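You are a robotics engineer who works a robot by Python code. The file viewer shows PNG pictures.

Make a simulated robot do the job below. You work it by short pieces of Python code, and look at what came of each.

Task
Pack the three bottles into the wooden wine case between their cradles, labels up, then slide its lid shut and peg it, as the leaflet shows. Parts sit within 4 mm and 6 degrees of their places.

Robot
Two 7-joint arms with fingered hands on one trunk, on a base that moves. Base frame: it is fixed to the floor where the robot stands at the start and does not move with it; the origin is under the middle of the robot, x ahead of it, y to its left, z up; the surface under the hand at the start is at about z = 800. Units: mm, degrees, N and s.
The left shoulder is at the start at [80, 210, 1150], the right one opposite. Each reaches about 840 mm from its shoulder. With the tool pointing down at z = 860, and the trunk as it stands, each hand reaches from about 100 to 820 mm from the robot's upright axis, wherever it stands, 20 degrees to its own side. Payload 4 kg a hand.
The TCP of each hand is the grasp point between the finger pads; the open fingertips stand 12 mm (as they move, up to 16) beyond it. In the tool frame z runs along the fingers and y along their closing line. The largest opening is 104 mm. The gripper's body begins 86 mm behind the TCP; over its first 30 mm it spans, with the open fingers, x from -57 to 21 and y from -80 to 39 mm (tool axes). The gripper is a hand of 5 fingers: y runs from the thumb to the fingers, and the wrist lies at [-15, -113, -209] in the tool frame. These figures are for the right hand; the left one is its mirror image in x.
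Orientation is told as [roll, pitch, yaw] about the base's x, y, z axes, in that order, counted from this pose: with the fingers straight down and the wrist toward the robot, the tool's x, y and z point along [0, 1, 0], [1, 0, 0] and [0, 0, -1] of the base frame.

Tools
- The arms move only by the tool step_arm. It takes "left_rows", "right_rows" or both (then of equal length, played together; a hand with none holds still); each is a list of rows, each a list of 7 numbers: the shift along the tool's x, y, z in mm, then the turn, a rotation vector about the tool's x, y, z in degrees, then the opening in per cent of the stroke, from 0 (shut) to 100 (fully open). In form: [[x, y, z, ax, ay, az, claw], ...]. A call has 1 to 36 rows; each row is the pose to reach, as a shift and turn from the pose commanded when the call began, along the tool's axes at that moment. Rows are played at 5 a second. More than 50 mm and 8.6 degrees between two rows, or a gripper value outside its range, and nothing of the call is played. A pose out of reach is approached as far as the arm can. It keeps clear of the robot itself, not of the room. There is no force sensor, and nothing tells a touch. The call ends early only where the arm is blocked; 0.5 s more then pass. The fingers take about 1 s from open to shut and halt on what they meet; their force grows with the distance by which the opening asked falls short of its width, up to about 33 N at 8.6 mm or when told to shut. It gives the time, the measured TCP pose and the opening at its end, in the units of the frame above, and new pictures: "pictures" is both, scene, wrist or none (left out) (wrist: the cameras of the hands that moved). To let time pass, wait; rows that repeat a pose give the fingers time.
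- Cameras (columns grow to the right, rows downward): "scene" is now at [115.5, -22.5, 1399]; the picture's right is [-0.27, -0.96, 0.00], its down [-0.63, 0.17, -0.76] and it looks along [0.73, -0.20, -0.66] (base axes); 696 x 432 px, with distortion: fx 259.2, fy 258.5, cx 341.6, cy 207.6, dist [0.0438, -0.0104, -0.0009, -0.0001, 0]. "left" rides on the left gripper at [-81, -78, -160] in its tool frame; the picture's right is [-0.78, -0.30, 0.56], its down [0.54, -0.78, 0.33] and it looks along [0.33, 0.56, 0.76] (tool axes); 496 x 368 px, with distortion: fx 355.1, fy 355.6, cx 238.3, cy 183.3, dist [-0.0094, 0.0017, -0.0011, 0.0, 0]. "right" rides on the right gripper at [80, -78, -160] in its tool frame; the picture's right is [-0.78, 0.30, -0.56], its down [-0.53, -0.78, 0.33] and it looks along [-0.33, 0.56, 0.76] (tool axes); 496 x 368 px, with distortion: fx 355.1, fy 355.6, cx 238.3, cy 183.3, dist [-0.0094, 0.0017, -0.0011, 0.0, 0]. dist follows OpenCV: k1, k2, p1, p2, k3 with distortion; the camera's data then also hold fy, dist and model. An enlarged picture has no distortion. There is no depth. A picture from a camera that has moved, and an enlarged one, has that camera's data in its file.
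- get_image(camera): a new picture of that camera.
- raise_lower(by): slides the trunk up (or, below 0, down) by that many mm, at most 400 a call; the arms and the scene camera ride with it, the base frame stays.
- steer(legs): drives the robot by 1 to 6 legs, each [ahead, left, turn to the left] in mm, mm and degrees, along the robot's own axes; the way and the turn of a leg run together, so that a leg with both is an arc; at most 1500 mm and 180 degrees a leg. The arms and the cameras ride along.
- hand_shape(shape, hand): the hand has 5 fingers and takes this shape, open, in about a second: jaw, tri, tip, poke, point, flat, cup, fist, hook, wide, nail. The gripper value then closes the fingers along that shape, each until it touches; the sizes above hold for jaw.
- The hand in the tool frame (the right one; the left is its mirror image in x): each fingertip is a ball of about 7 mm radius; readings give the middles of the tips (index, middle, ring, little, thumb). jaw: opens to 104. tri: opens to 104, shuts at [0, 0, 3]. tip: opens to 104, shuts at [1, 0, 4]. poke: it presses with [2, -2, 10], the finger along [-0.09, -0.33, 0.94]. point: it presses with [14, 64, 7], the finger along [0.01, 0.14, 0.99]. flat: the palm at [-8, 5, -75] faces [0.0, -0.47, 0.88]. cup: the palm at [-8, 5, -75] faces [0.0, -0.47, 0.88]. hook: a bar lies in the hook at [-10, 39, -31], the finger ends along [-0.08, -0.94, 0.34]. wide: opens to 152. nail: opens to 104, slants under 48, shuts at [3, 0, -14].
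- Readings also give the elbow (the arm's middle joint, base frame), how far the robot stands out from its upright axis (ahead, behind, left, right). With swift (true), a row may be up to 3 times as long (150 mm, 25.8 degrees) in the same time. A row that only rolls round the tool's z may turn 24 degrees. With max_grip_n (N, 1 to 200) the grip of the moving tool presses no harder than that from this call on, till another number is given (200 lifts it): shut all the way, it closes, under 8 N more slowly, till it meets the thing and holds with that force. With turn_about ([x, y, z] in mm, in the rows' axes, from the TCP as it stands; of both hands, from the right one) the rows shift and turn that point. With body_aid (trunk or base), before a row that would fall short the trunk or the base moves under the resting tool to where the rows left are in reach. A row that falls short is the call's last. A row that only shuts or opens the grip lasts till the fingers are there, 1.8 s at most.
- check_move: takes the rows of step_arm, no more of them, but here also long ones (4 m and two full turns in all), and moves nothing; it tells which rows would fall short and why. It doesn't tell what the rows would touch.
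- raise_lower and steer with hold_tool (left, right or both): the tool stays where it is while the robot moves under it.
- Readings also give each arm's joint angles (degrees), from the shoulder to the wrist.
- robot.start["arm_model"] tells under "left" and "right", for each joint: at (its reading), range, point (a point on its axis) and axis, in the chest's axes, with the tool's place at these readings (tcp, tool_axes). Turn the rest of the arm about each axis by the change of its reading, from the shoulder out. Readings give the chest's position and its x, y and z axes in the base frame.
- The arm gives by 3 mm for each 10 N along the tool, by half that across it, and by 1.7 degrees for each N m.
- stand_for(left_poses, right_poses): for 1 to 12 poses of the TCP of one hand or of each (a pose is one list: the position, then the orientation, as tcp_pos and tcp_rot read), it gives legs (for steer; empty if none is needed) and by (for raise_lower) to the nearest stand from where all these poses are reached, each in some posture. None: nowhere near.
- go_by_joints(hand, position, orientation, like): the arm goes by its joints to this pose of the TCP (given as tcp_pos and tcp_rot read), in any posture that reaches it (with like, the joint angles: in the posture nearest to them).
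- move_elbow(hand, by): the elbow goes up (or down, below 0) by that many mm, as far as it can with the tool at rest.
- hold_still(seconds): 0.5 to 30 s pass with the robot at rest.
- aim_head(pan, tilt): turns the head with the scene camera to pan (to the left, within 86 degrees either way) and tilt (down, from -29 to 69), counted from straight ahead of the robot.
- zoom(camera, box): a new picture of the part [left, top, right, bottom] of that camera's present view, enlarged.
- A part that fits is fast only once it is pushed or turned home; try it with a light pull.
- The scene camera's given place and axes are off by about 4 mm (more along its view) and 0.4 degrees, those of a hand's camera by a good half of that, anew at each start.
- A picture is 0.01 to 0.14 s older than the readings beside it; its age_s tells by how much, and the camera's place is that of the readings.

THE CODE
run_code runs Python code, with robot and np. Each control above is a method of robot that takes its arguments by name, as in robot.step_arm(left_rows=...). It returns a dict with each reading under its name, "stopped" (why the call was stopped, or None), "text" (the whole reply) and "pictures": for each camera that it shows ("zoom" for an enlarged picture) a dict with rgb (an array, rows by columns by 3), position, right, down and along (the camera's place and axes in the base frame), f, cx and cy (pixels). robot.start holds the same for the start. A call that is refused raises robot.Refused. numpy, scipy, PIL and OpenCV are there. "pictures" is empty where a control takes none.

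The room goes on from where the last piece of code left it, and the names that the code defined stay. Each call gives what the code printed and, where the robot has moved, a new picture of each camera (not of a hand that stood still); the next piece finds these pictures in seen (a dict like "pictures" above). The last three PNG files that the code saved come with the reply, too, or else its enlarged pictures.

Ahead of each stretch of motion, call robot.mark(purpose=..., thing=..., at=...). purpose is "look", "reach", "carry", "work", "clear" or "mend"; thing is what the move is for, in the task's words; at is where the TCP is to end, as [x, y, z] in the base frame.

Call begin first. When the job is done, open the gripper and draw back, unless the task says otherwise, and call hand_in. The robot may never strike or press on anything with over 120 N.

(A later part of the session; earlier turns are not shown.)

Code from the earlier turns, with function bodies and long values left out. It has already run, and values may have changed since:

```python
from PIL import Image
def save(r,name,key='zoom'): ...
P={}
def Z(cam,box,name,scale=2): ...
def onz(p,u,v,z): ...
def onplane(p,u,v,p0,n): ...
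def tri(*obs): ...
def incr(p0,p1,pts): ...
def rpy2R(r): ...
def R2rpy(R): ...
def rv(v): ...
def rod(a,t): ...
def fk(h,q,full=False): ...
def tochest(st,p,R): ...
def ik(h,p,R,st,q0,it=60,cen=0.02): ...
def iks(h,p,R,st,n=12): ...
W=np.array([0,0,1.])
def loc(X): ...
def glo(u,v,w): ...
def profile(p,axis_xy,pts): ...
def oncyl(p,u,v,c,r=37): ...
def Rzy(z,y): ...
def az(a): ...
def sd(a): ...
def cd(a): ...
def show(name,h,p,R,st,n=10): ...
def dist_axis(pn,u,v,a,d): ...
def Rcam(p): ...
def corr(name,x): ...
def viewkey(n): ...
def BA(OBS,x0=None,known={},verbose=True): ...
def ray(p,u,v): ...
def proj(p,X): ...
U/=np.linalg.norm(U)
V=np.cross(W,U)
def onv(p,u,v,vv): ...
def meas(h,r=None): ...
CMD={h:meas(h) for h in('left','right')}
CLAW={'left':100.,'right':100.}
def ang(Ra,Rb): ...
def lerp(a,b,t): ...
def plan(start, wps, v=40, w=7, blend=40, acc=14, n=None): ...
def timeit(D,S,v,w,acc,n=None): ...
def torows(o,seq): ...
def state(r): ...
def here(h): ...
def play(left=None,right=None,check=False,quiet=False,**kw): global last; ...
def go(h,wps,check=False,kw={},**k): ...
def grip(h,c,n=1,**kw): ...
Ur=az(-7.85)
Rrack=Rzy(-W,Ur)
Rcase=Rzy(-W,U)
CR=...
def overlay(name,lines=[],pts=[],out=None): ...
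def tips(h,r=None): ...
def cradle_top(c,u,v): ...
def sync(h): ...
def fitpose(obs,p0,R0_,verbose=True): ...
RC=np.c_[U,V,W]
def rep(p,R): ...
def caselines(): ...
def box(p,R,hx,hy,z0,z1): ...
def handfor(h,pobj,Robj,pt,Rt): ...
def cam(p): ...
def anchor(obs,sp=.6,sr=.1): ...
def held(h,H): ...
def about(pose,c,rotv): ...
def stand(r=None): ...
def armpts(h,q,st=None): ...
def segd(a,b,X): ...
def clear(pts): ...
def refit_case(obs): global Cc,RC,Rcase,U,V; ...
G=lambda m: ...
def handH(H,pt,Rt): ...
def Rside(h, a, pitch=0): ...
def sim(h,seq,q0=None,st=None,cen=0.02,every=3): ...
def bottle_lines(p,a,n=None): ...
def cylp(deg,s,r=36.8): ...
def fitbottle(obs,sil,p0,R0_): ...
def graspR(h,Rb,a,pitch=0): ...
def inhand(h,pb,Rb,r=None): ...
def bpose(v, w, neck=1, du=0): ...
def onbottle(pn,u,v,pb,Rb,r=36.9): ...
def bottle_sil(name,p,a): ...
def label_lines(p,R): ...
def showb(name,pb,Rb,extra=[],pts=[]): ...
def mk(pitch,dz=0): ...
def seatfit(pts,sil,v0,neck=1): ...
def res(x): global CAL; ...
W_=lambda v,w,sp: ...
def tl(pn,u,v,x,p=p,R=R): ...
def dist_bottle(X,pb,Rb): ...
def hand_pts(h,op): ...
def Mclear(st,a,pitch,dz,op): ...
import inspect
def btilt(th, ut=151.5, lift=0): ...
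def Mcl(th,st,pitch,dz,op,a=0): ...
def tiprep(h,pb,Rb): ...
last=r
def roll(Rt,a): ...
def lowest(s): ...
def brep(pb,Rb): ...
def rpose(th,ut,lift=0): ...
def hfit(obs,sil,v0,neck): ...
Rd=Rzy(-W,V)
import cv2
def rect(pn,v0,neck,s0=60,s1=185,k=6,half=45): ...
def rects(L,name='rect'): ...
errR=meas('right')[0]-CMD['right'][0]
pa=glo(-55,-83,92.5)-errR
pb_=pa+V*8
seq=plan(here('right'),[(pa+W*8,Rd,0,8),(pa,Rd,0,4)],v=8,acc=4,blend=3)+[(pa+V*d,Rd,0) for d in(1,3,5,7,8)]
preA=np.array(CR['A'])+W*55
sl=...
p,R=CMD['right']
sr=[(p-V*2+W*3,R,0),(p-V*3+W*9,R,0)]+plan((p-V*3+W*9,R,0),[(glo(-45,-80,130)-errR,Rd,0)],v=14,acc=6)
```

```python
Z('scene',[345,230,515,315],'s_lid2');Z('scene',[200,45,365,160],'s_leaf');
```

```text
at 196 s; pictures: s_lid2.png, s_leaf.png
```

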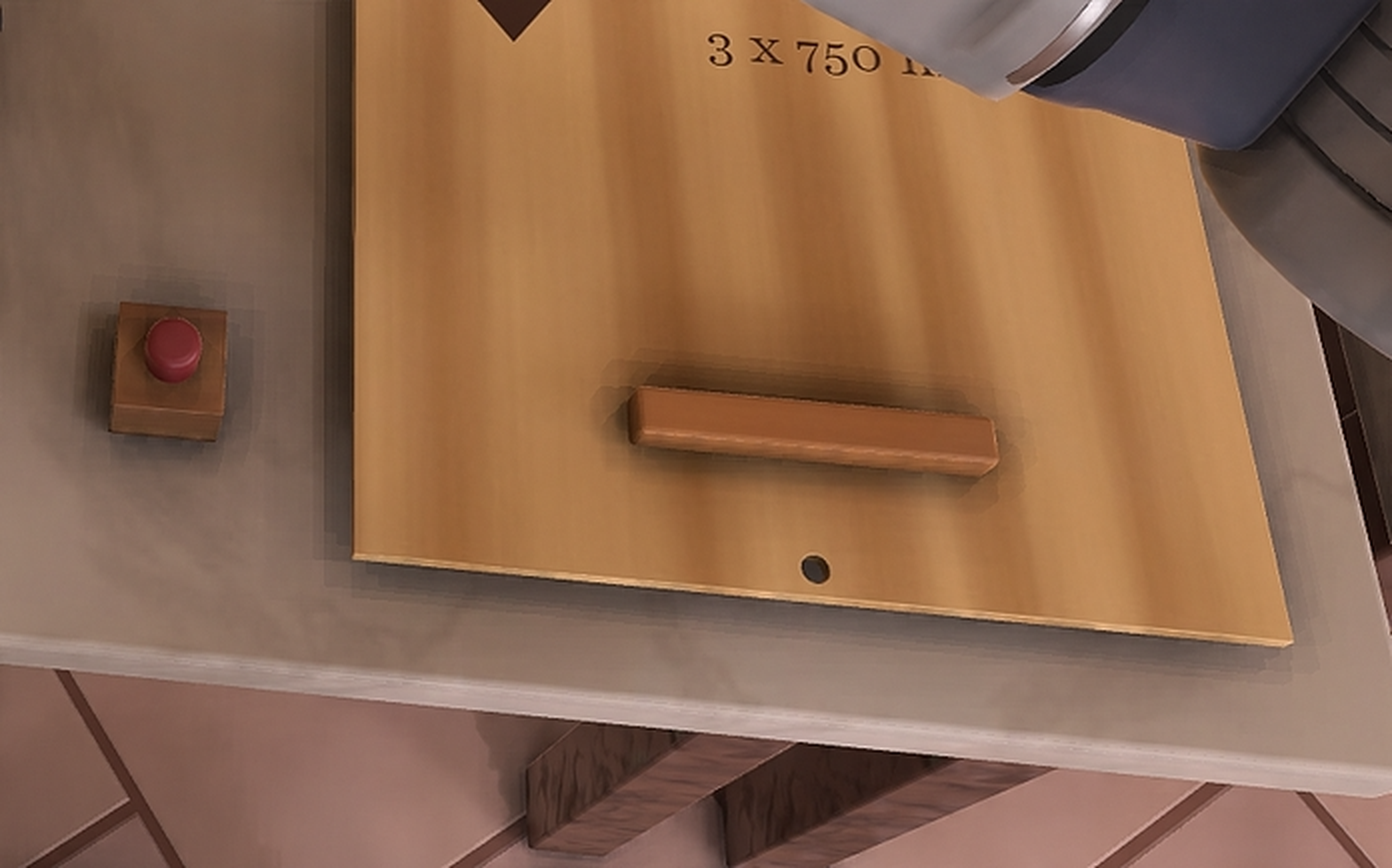

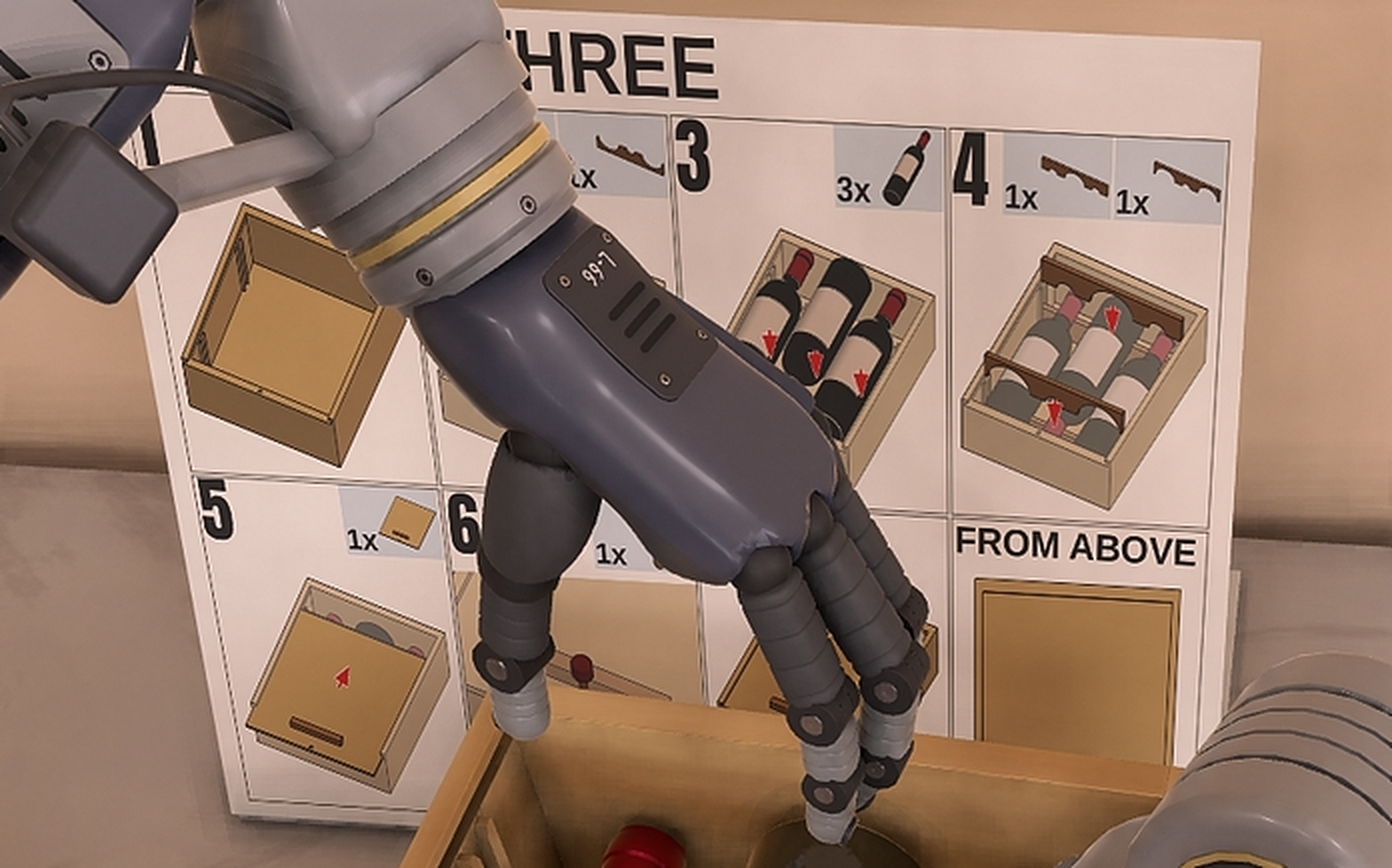

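```python
wait=glo(-23,135,175)
sl=plan(here('left'),[(wait,Rrack,27)],v=40,w=8)
print(len(sl));sim('left',sl,every=4)
robot.mark(purpose='clear',thing='right-hand bottle in the case',at=(glo(-45,-80,130)).tolist())
play(left=sl,right=sr,quiet=True)
r=robot.hand_shape(shape='tip',hand='right');last=r;CLAW['right']=100;state(r);print(r['right_fingertips'])
Z('scene',[220,140,350,280],'s2');Z('right',[0,0,496,368],'r1');
```

```text
15
0 [ 45.  81. -72.  69. 106. -98. -63.] e0 elb [ 593.   64. 1152.] clr 254
4 [ 62.  80. -76.  87. 102. -83. -40.] e0 elb [ 527.  128. 1147.] clr 271
8 [ 79.  75. -78. 104.  86. -73. -11.] e0 elb [ 450.  163. 1123.] clr 267
12 [ 90.  68. -80. 117.  62. -74.  20.] e0 elb [ 391.  166. 1091.] clr 255
14 [ 92.  66. -80. 119.  57. -76.  26.] e0 elb [ 383.  162. 1080.] clr 250
!! ["left joints allow a turn about the tool's z of: [200.0, -130.0]", "right joints allow a turn about the tool's z of: [190.0, -140.0]"]
left p [713.5 -42.5 975.5] loc [-23.92 135.48 175.  ] rpy [-0.2, 0.3, -8.0] w 27.8 | err [-0.79  0.68  0.  ] [-0.16, 0.32, -0.15] 
   q [90.8, 61.3, -76.4, 119.3, 54.9, -80.5, 22.8] elb [383.2, 147.6, 1057.9]
right p [ 644.3 -248.7  930.3] loc [-45.32 -80.96 129.8 ] rpy [-0.1, -0.1, 76.9] w 94.1 | err [ 2.25  0.37 -3.1 ] [0.07, -0.12, -0.2] 
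   q [7.1, 63.7, -74.7, 87.6, 72.4, -66.9, -16.4] elb [509.3, -628.2, 1067.1]
t 200.9 stopped None chest [232.9, -298.4, 1203.8]
[[1.7, 53.0, 3.9], [-8.8, -5.1, -45.9], [-24.9, -5.9, -57.5], [-36.8, -7.2, -65.1], [0.3, -56.0, 3.2]]
at 201 s; pictures: scene, right, left, s2.png, r1.png
```

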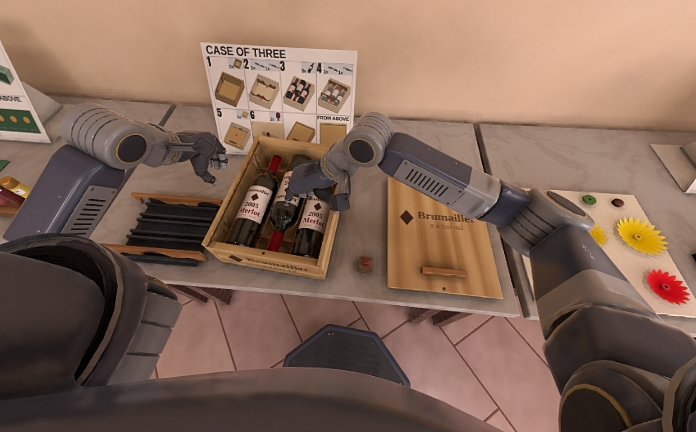

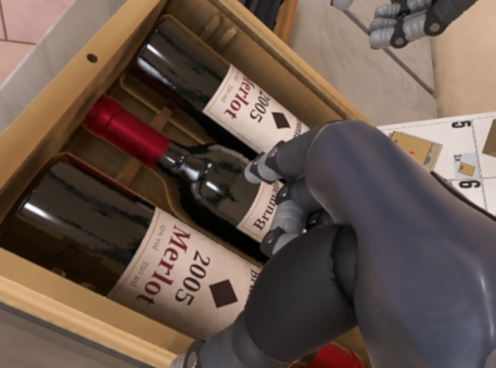

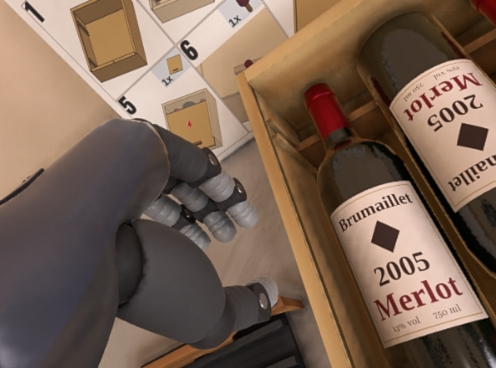

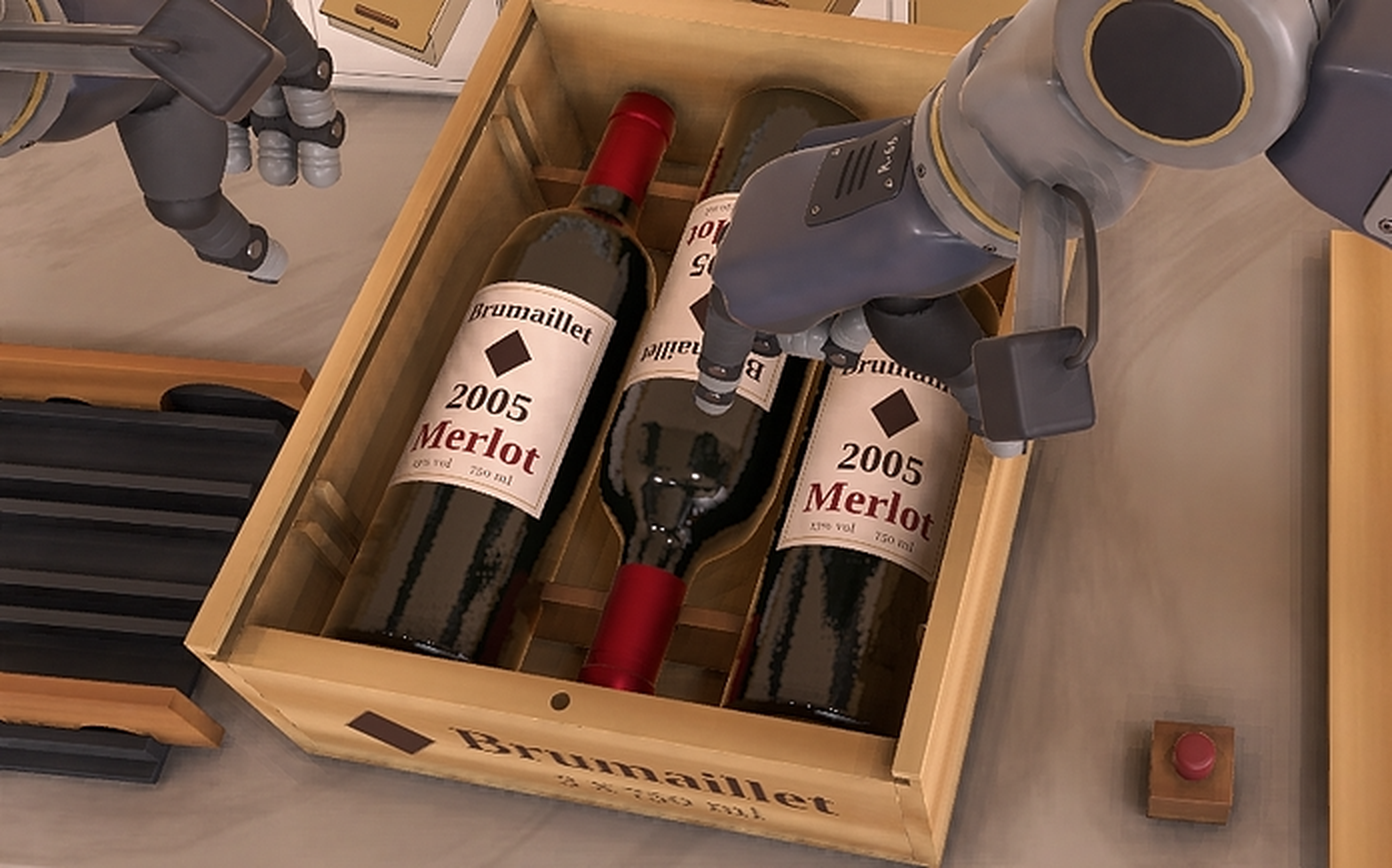

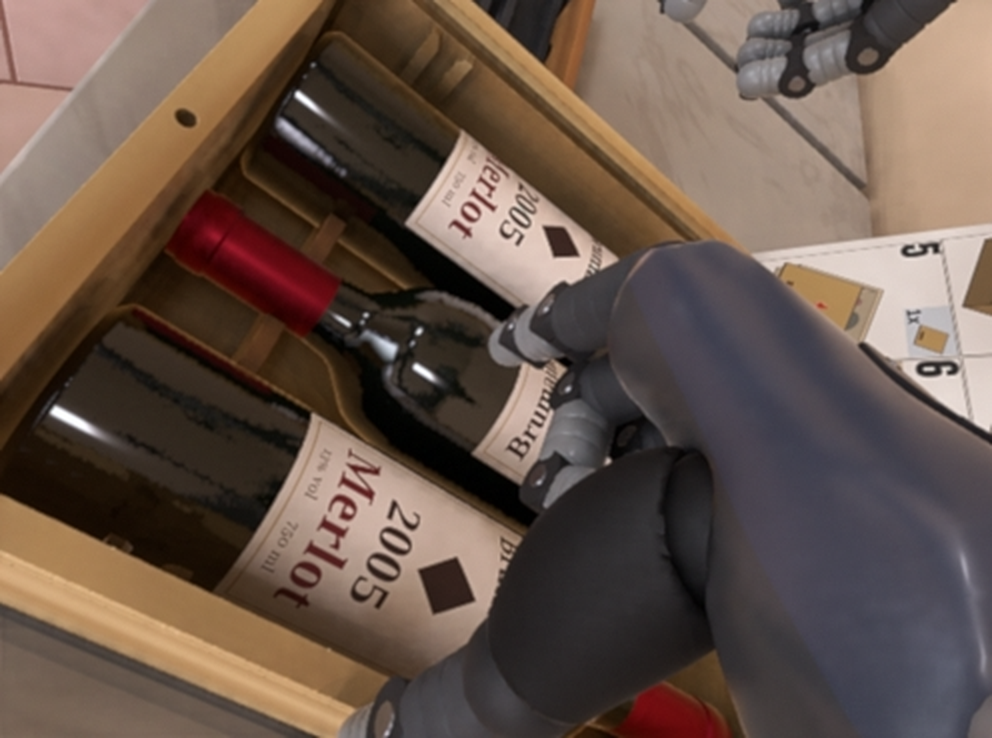

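```python
Z('left',[290,100,496,368],'l2');Z('scene',[225,170,335,250],'s3');Z('right',[90,190,270,350],'r2')
rects([('l2',80,1),('s3',80,1)],'rect1');rects([('s3',-80,1),('r2',-80,1)],'rect2');Z('left',[360,20,496,240],'l3');rects([('l3',0,-1),('s3',0,-1)],'rect3')
```

```text
l2 80 view -6.3 D 286
s3 80 view -26.5 D 651
s3 -80 view -12.6 D 597
r2 -80 view -17.4 D 251
l3 0 view 9.7 D 289
s3 0 view -19.9 D 619
at 201 s; pictures: rect2.png, l3.png, rect3.png
```

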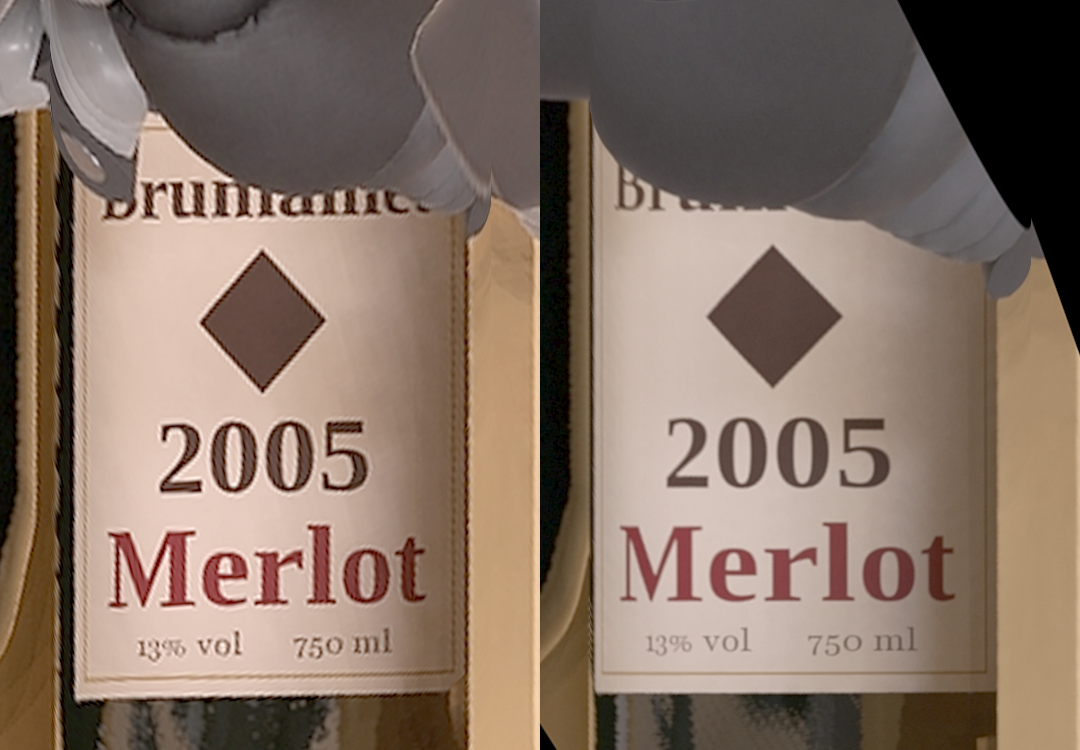

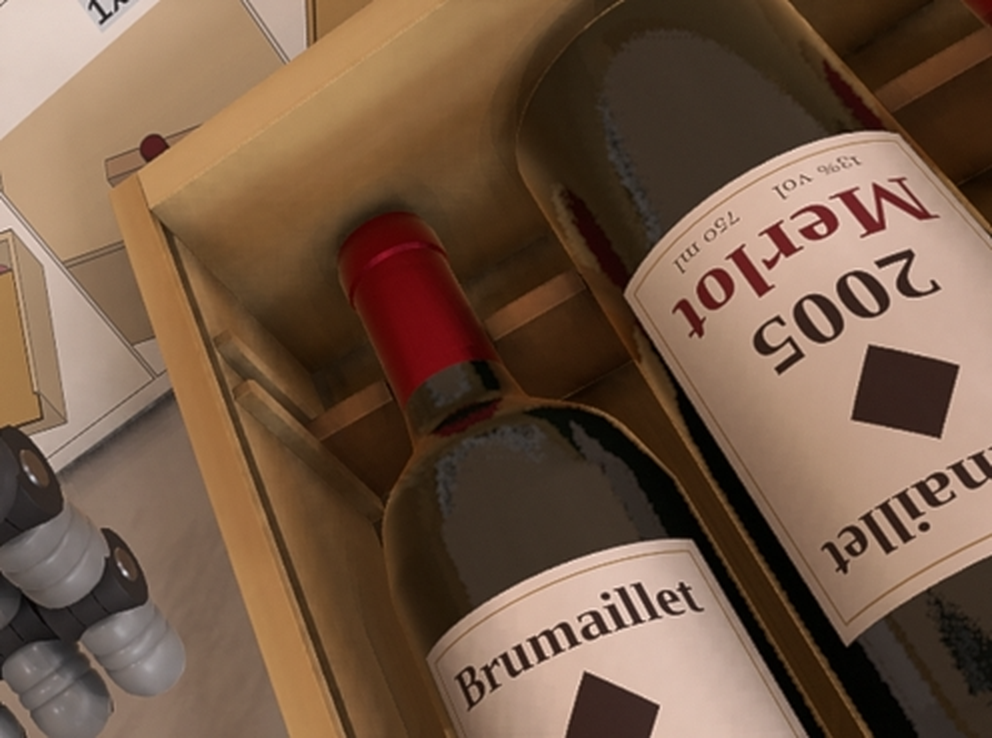

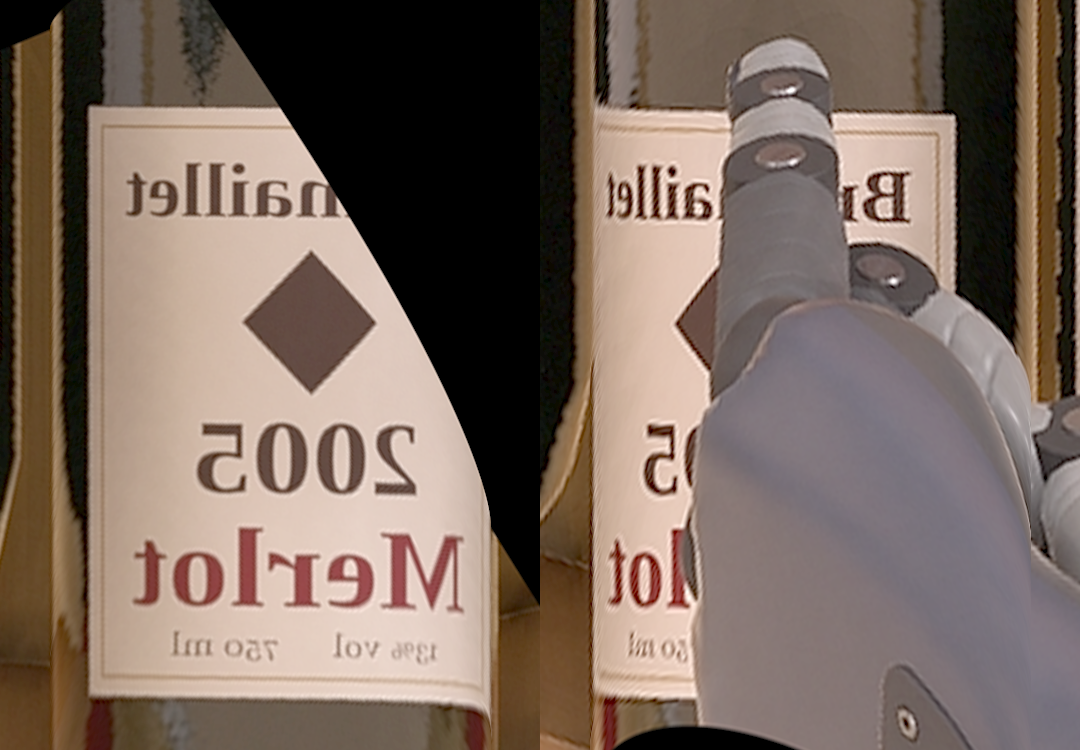

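```python
rects([('l2',80,1),('s3',80,1)],'rect1');
def rollof(view,D,xl,xr,xd,off=0):
    c=(xl+xr)/2;r=(xr-xl)/2;d=c-xd
    return round(view+np.degrees(np.arcsin(d/r)-np.arcsin(d/6/D))+np.degrees((c%540-270)/6/D)-off,1)
print('R scene',rollof(-12.6,597,52,497,263),'R right',rollof(-17.4,251,590,1034,773),'M',rollof(9.7,289,50,491,311))
```

```text
l2 80 view -6.3 D 286
s3 80 view -26.5 D 651
R scene -9.7 R right -8.7 M 0.5
at 201 s; pictures: rect1.png
```

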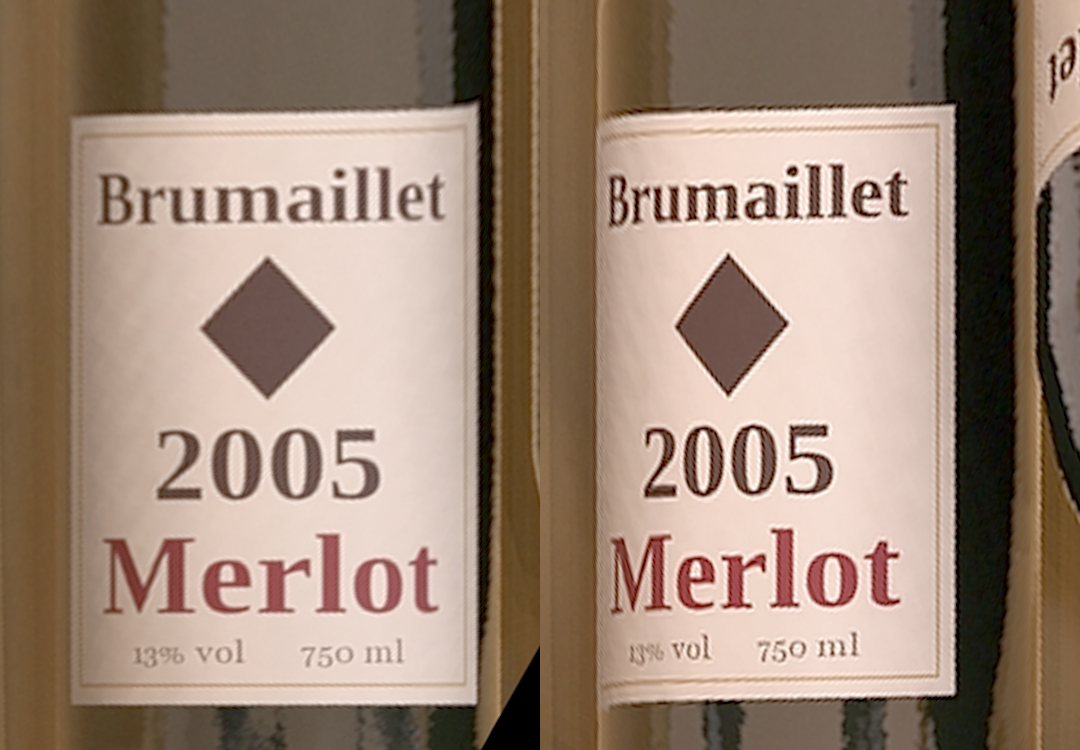

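```python
Z('scene',[230,140,340,260],'s4');p0_,R0_=np.array([601.7,-158.7,978.4]),rpy2R([23.7,-0.2,77.1])
for nm,u,v,x in[('th tip',599,552,0),('th IP',616,521,8),('th MCP',655,420,2),('th MCP out',694,410,0),('th meta out',668,330,0),('th CMC out',650,275,0),('ix tip',463,554,8),('ix DIP',415,525,16),('ix PIP',370,453,17),('ix PIP out',345,450,8),('ix MCP out',348,290,8)]:
    o,d=ray('s4',u,v);o=R0_.T@(o-p0_);d=R0_.T@d;print(nm,np.round(o+d*(x-o[0])/d[0]))
```

```text
th tip [  0. -17.   4.]
th IP [  8. -27. -14.]
th MCP [  2. -38. -45.]
th MCP out [  0. -48. -49.]
th meta out [ -0. -43. -72.]
th CMC out [ -0. -39. -88.]
ix tip [ 8. 20.  6.]
ix DIP [16. 28. -8.]
ix PIP [ 17.  37. -31.]
ix PIP out [  8.  50. -23.]
ix MCP out [  8.  40. -75.]
at 201 s; pictures: s4.png
```

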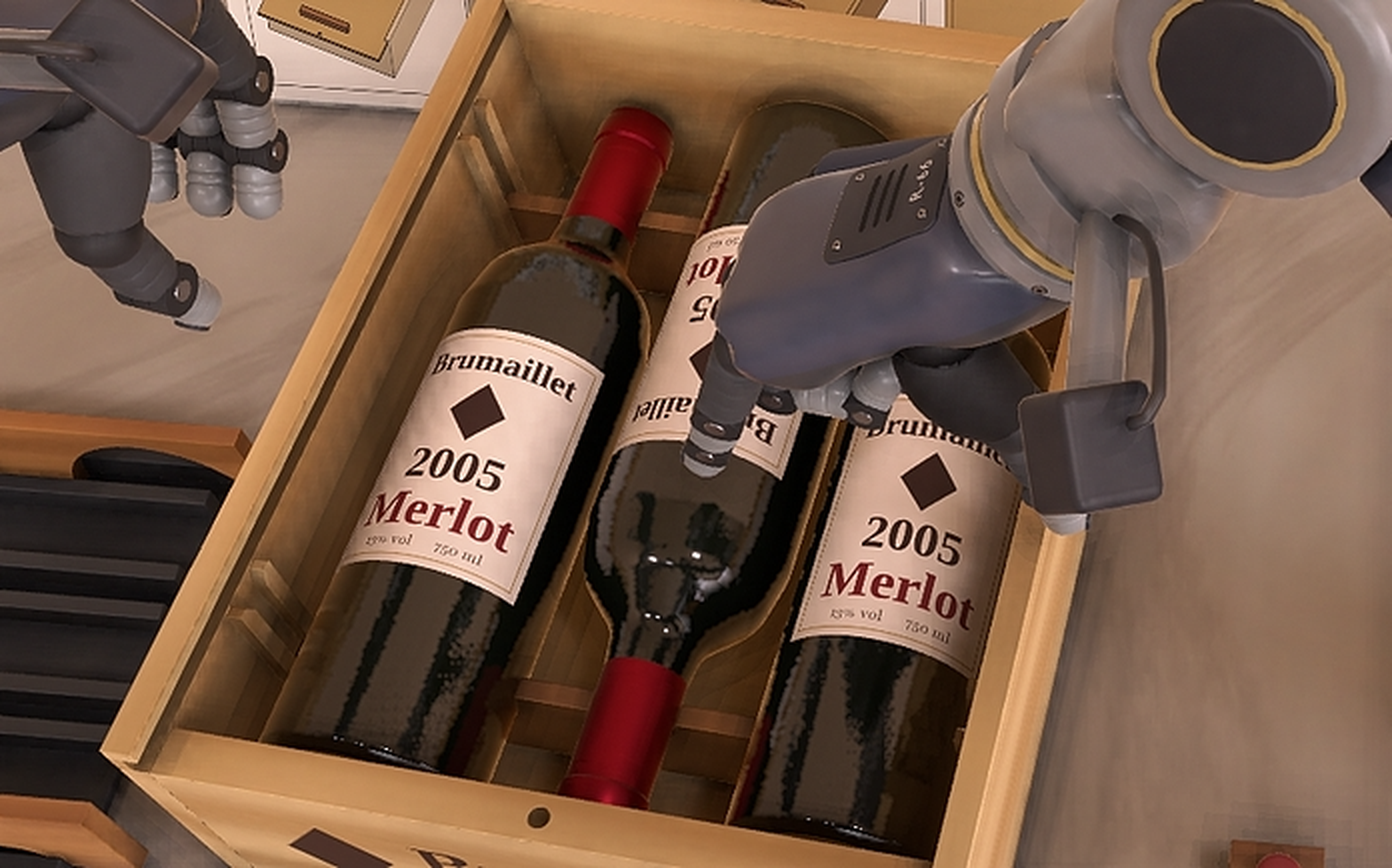

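```python
robot.mark(purpose='mend',thing='right-hand bottle in the case',at=glo(30,-82,105).tolist())
r=robot.hand_shape(shape='poke',hand='right');last=r;print(r['right_fingertips'],r['right_width']);state(r)
Z('scene',[220,140,350,280],'s2');
```

```text
[[1.9, 8.2, 5.2], [-9.0, -2.7, -40.7], [-24.7, -7.2, -52.9], [-39.9, -9.7, -56.1], [10.2, -0.3, -39.1]] 0.0
left p [713.5 -42.6 975.5] loc [-23.9  135.39 175.  ] rpy [-0.2, 0.3, -8.0] w 27.8 | err [-0.79  0.58  0.  ] [-0.16, 0.32, -0.15] 
   q [90.8, 61.3, -76.4, 119.3, 54.9, -80.5, 22.8] elb [383.2, 147.6, 1057.9]
right p [ 644.3 -248.8  930.3] loc [-45.3  -81.06 129.8 ] rpy [-0.1, -0.1, 76.9] w 0.0 | err [ 2.25  0.27 -3.1 ] [0.07, -0.12, -0.2] 
   q [7.2, 63.7, -74.7, 87.7, 72.4, -66.9, -16.4] elb [509.3, -628.2, 1067.1]
t 202.9 stopped None chest [232.9, -298.4, 1203.8]
at 203 s; pictures: scene, right, s2.png
```

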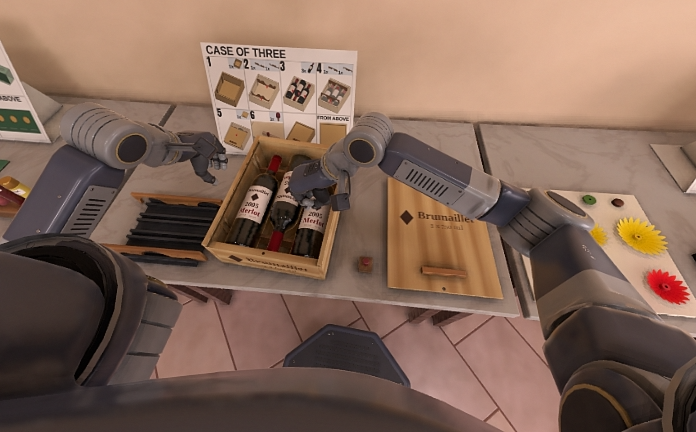

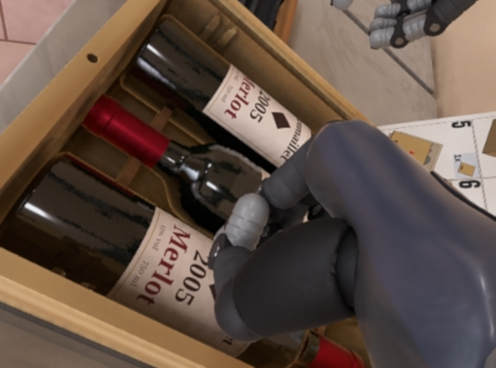

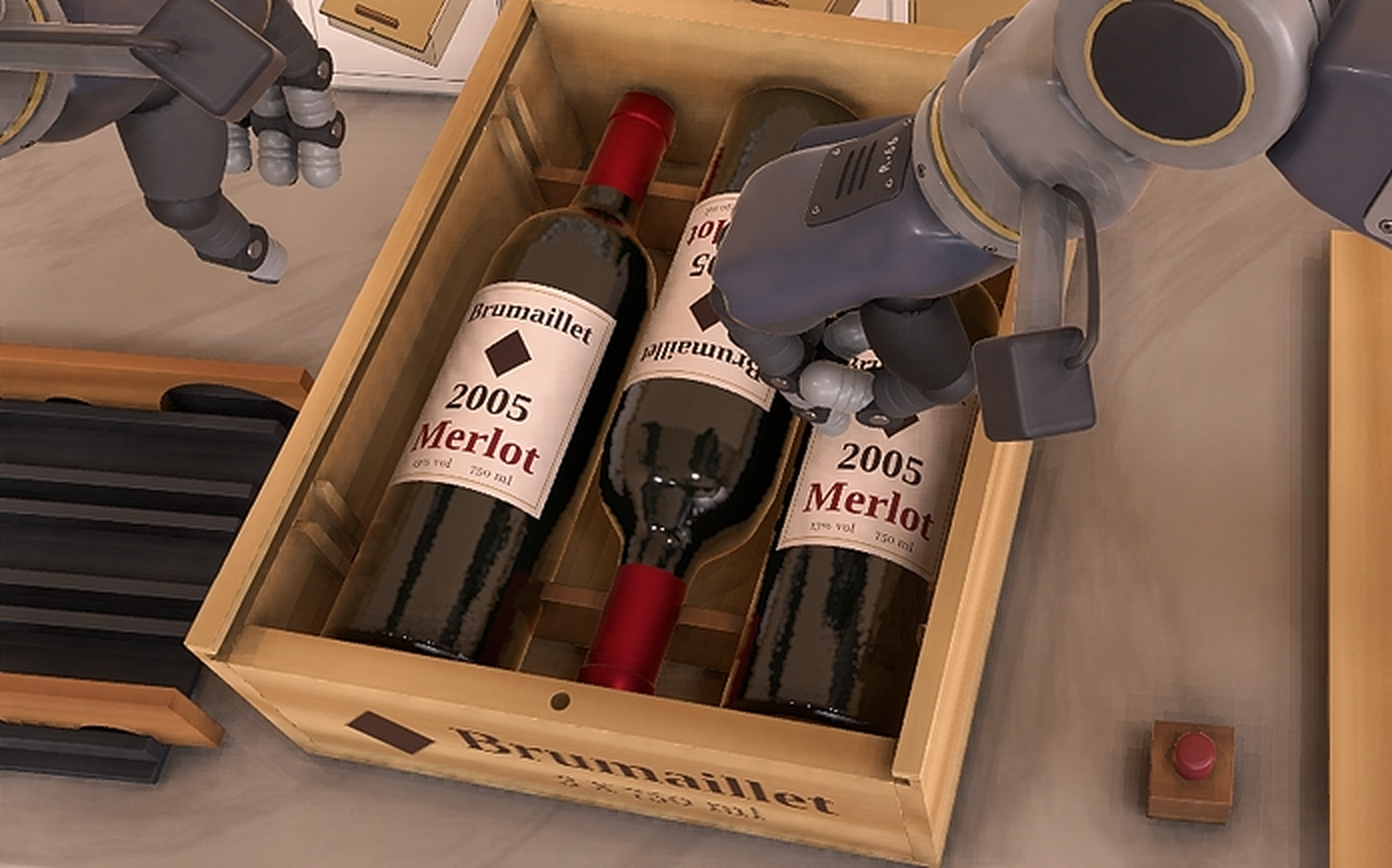

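```python
Rp=rv(U*12)@Rd;tipo=np.array(last['right_fingertips'][0]);errR=np.array([2.2,0.3,-2.6])
pc=glo(34,-83,94.7)-Rp@tipo-errR
CLAW['right']=100
seq=plan(here('right'),[(pc+W*14,Rp,100,25),(pc-W*1,Rp,100,6)],v=25,acc=8,blend=10)
sim('right',seq,every=4)
robot.mark(purpose='mend',thing='right-hand bottle in the case',at=(pc-W*7+V*9).tolist())
seq+=[(pc-W*a+V*b,Rp,100) for a,b in((4,.5),(6.5,1.5),(7.5,3.5),(7.5,5.5),(7.5,7.5),(7.5,9))]
play(right=seq);print(last['right_fingertips'][0],loc(tips('right')[0]))
Z('scene',[225,170,335,250],'s3');rects([('s3',-80,1),('s3',80,1)],'rect1')
```

```text
0 [  8.  63. -74.  87.  73. -66. -18.] e0 elb [ 507. -629. 1065.] clr 239
4 [ 11.  58. -68.  75.  81. -61. -40.] e0 elb [ 486. -635. 1038.] clr 220
7 [ 10.  55. -66.  72.  81. -60. -45.] e0 elb [ 479. -629. 1025.] clr 206
!! ["right joints allow a turn about the tool's z of: [200.0, -80.0]"]
left p [712.9 -43.6 976.2] loc [-24.26 134.28 175.7 ] rpy [-0.2, 0.2, -8.0] w 27.8 | err [-1.39 -0.42  0.7 ] [-0.17, 0.23, -0.15] 
   q [90.8, 61.2, -76.5, 119.2, 54.8, -80.4, 22.7] elb [383.2, 147.6, 1057.9]
right p [ 724.  -272.   894.8] loc [ 37.57 -85.88  94.3 ] rpy [-0.2, -12.1, 76.9] w 0.0 | err [ 3.21 -2.78  1.12] [0.05, -0.21, -0.24] 
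   q [9.3, 56.3, -68.0, 70.7, 83.0, -58.0, -44.7] elb [484.3, -626.8, 1032.5]
t 206.2 stopped None chest [230.1, -298.7, 1204.0]
[2.6, -4.8, 0.9] [ 34.95 -90.37  92.4 ]
s3 -80 view -12.8 D 597
s3 80 view -26.6 D 652
at 206 s; pictures: scene, right, s3.png, rect1.png
```

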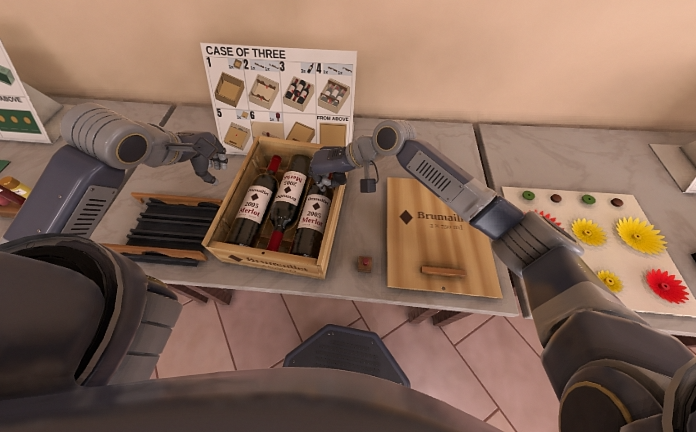

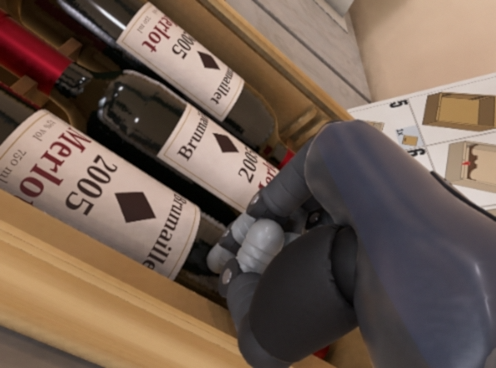

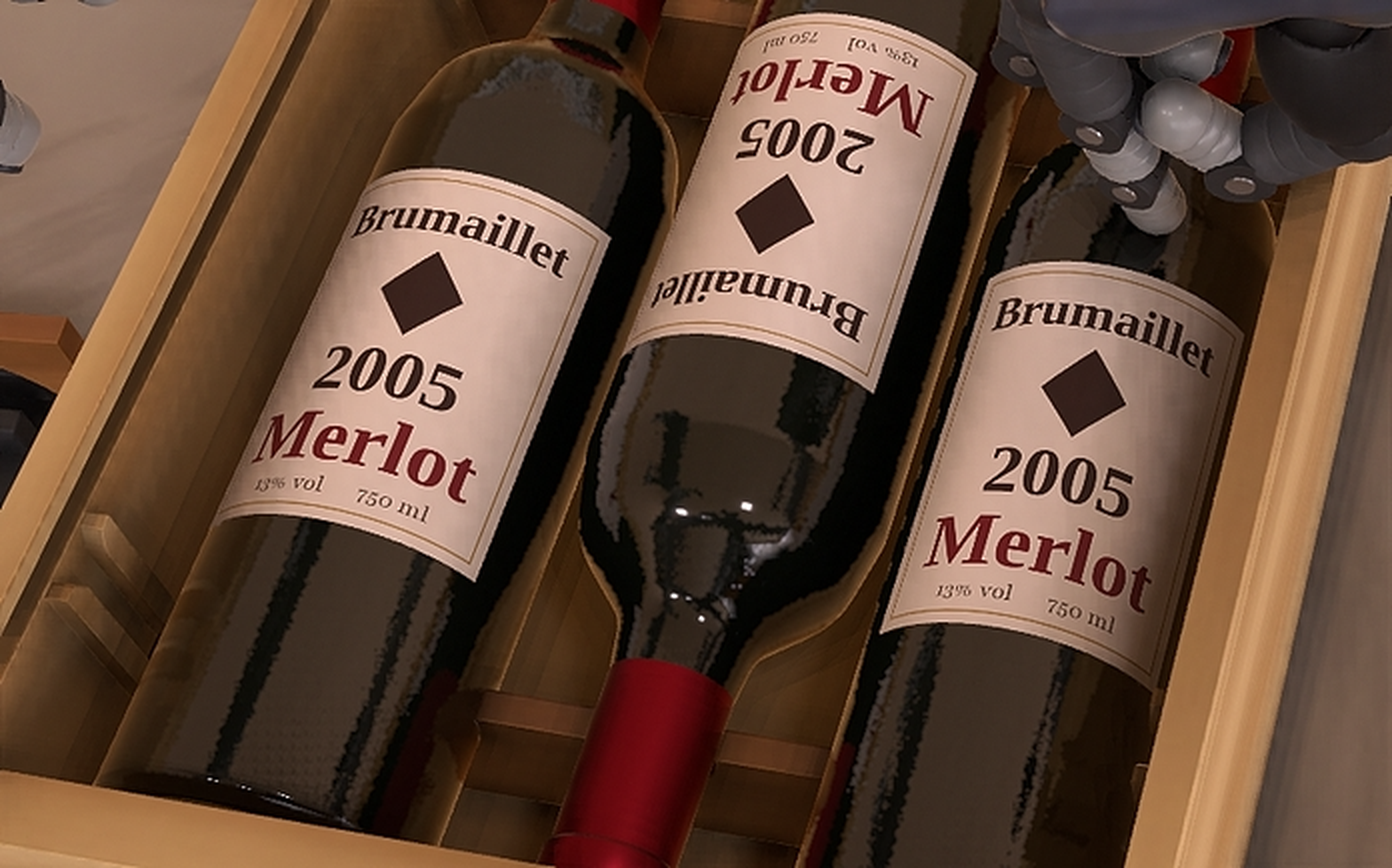

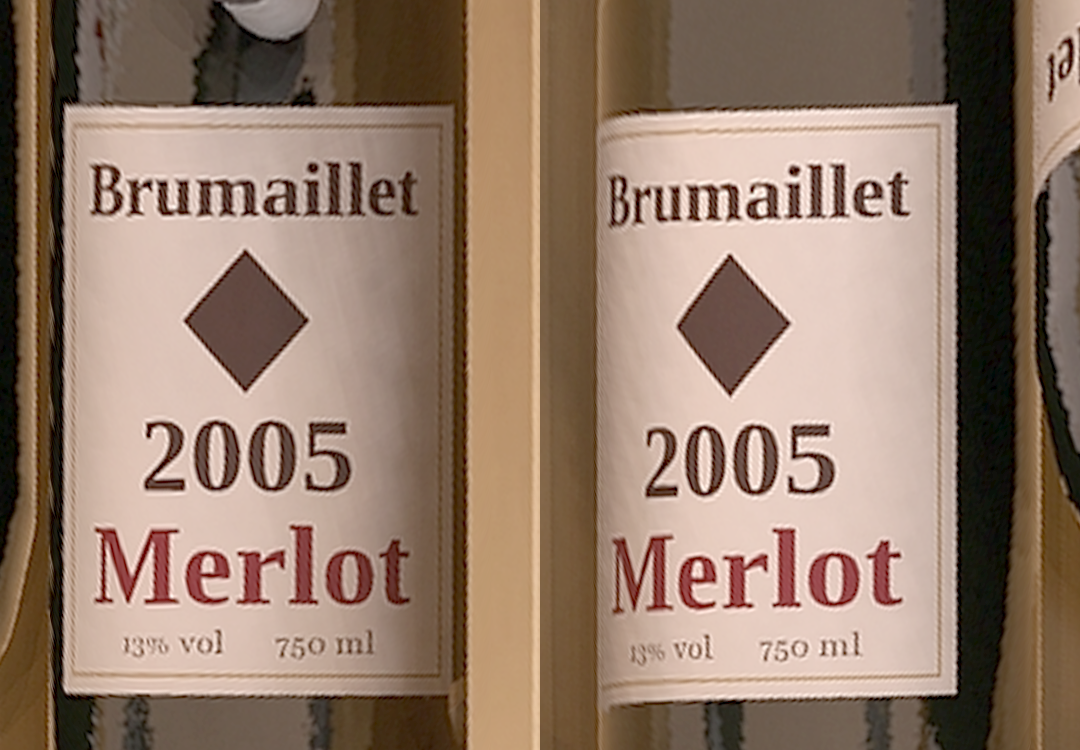

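```python
play(right=[(pc-W*7.5+V*b,Rp,100) for b in(10.5,12,13.2)]);print(last['right_fingertips'][0],loc(tips('right')[0]))
Z('scene',[225,170,335,250],'s3');Z('right',[20,110,250,310],'r2');rects([('s3',-80,1),('r2',-80,1)],'rect1')
```

```text
!! ["right joints allow a turn about the tool's z of: [200.0, -80.0]"]
left p [713.  -44.1 976.4] loc [-24.05 133.81 175.9 ] rpy [-0.1, 0.2, -8.0] w 27.8 | err [-1.29 -0.92  0.9 ] [-0.07, 0.21, -0.15] 
   q [90.8, 61.2, -76.5, 119.2, 54.8, -80.4, 22.8] elb [383.2, 147.6, 1057.9]
right p [ 723.9 -270.5  896.3] loc [ 37.13 -84.44  95.8 ] rpy [-0.2, -12.0, 76.9] w 0.0 | err [ 2.17 -5.37  2.62] [-0.04, -0.19, -0.24] 
   q [8.7, 56.6, -67.8, 70.2, 82.9, -58.1, -44.5] elb [487.1, -624.5, 1031.6]
t 207.3 stopped None chest [231.3, -299.8, 1204.0]
[2.4, -3.3, 1.9] [ 34.73 -87.26  93.25]
s3 -80 view -12.8 D 598
r2 -80 view -30.7 D 216
at 207 s; pictures: scene, s3.png, r2.png, rect1.png
```

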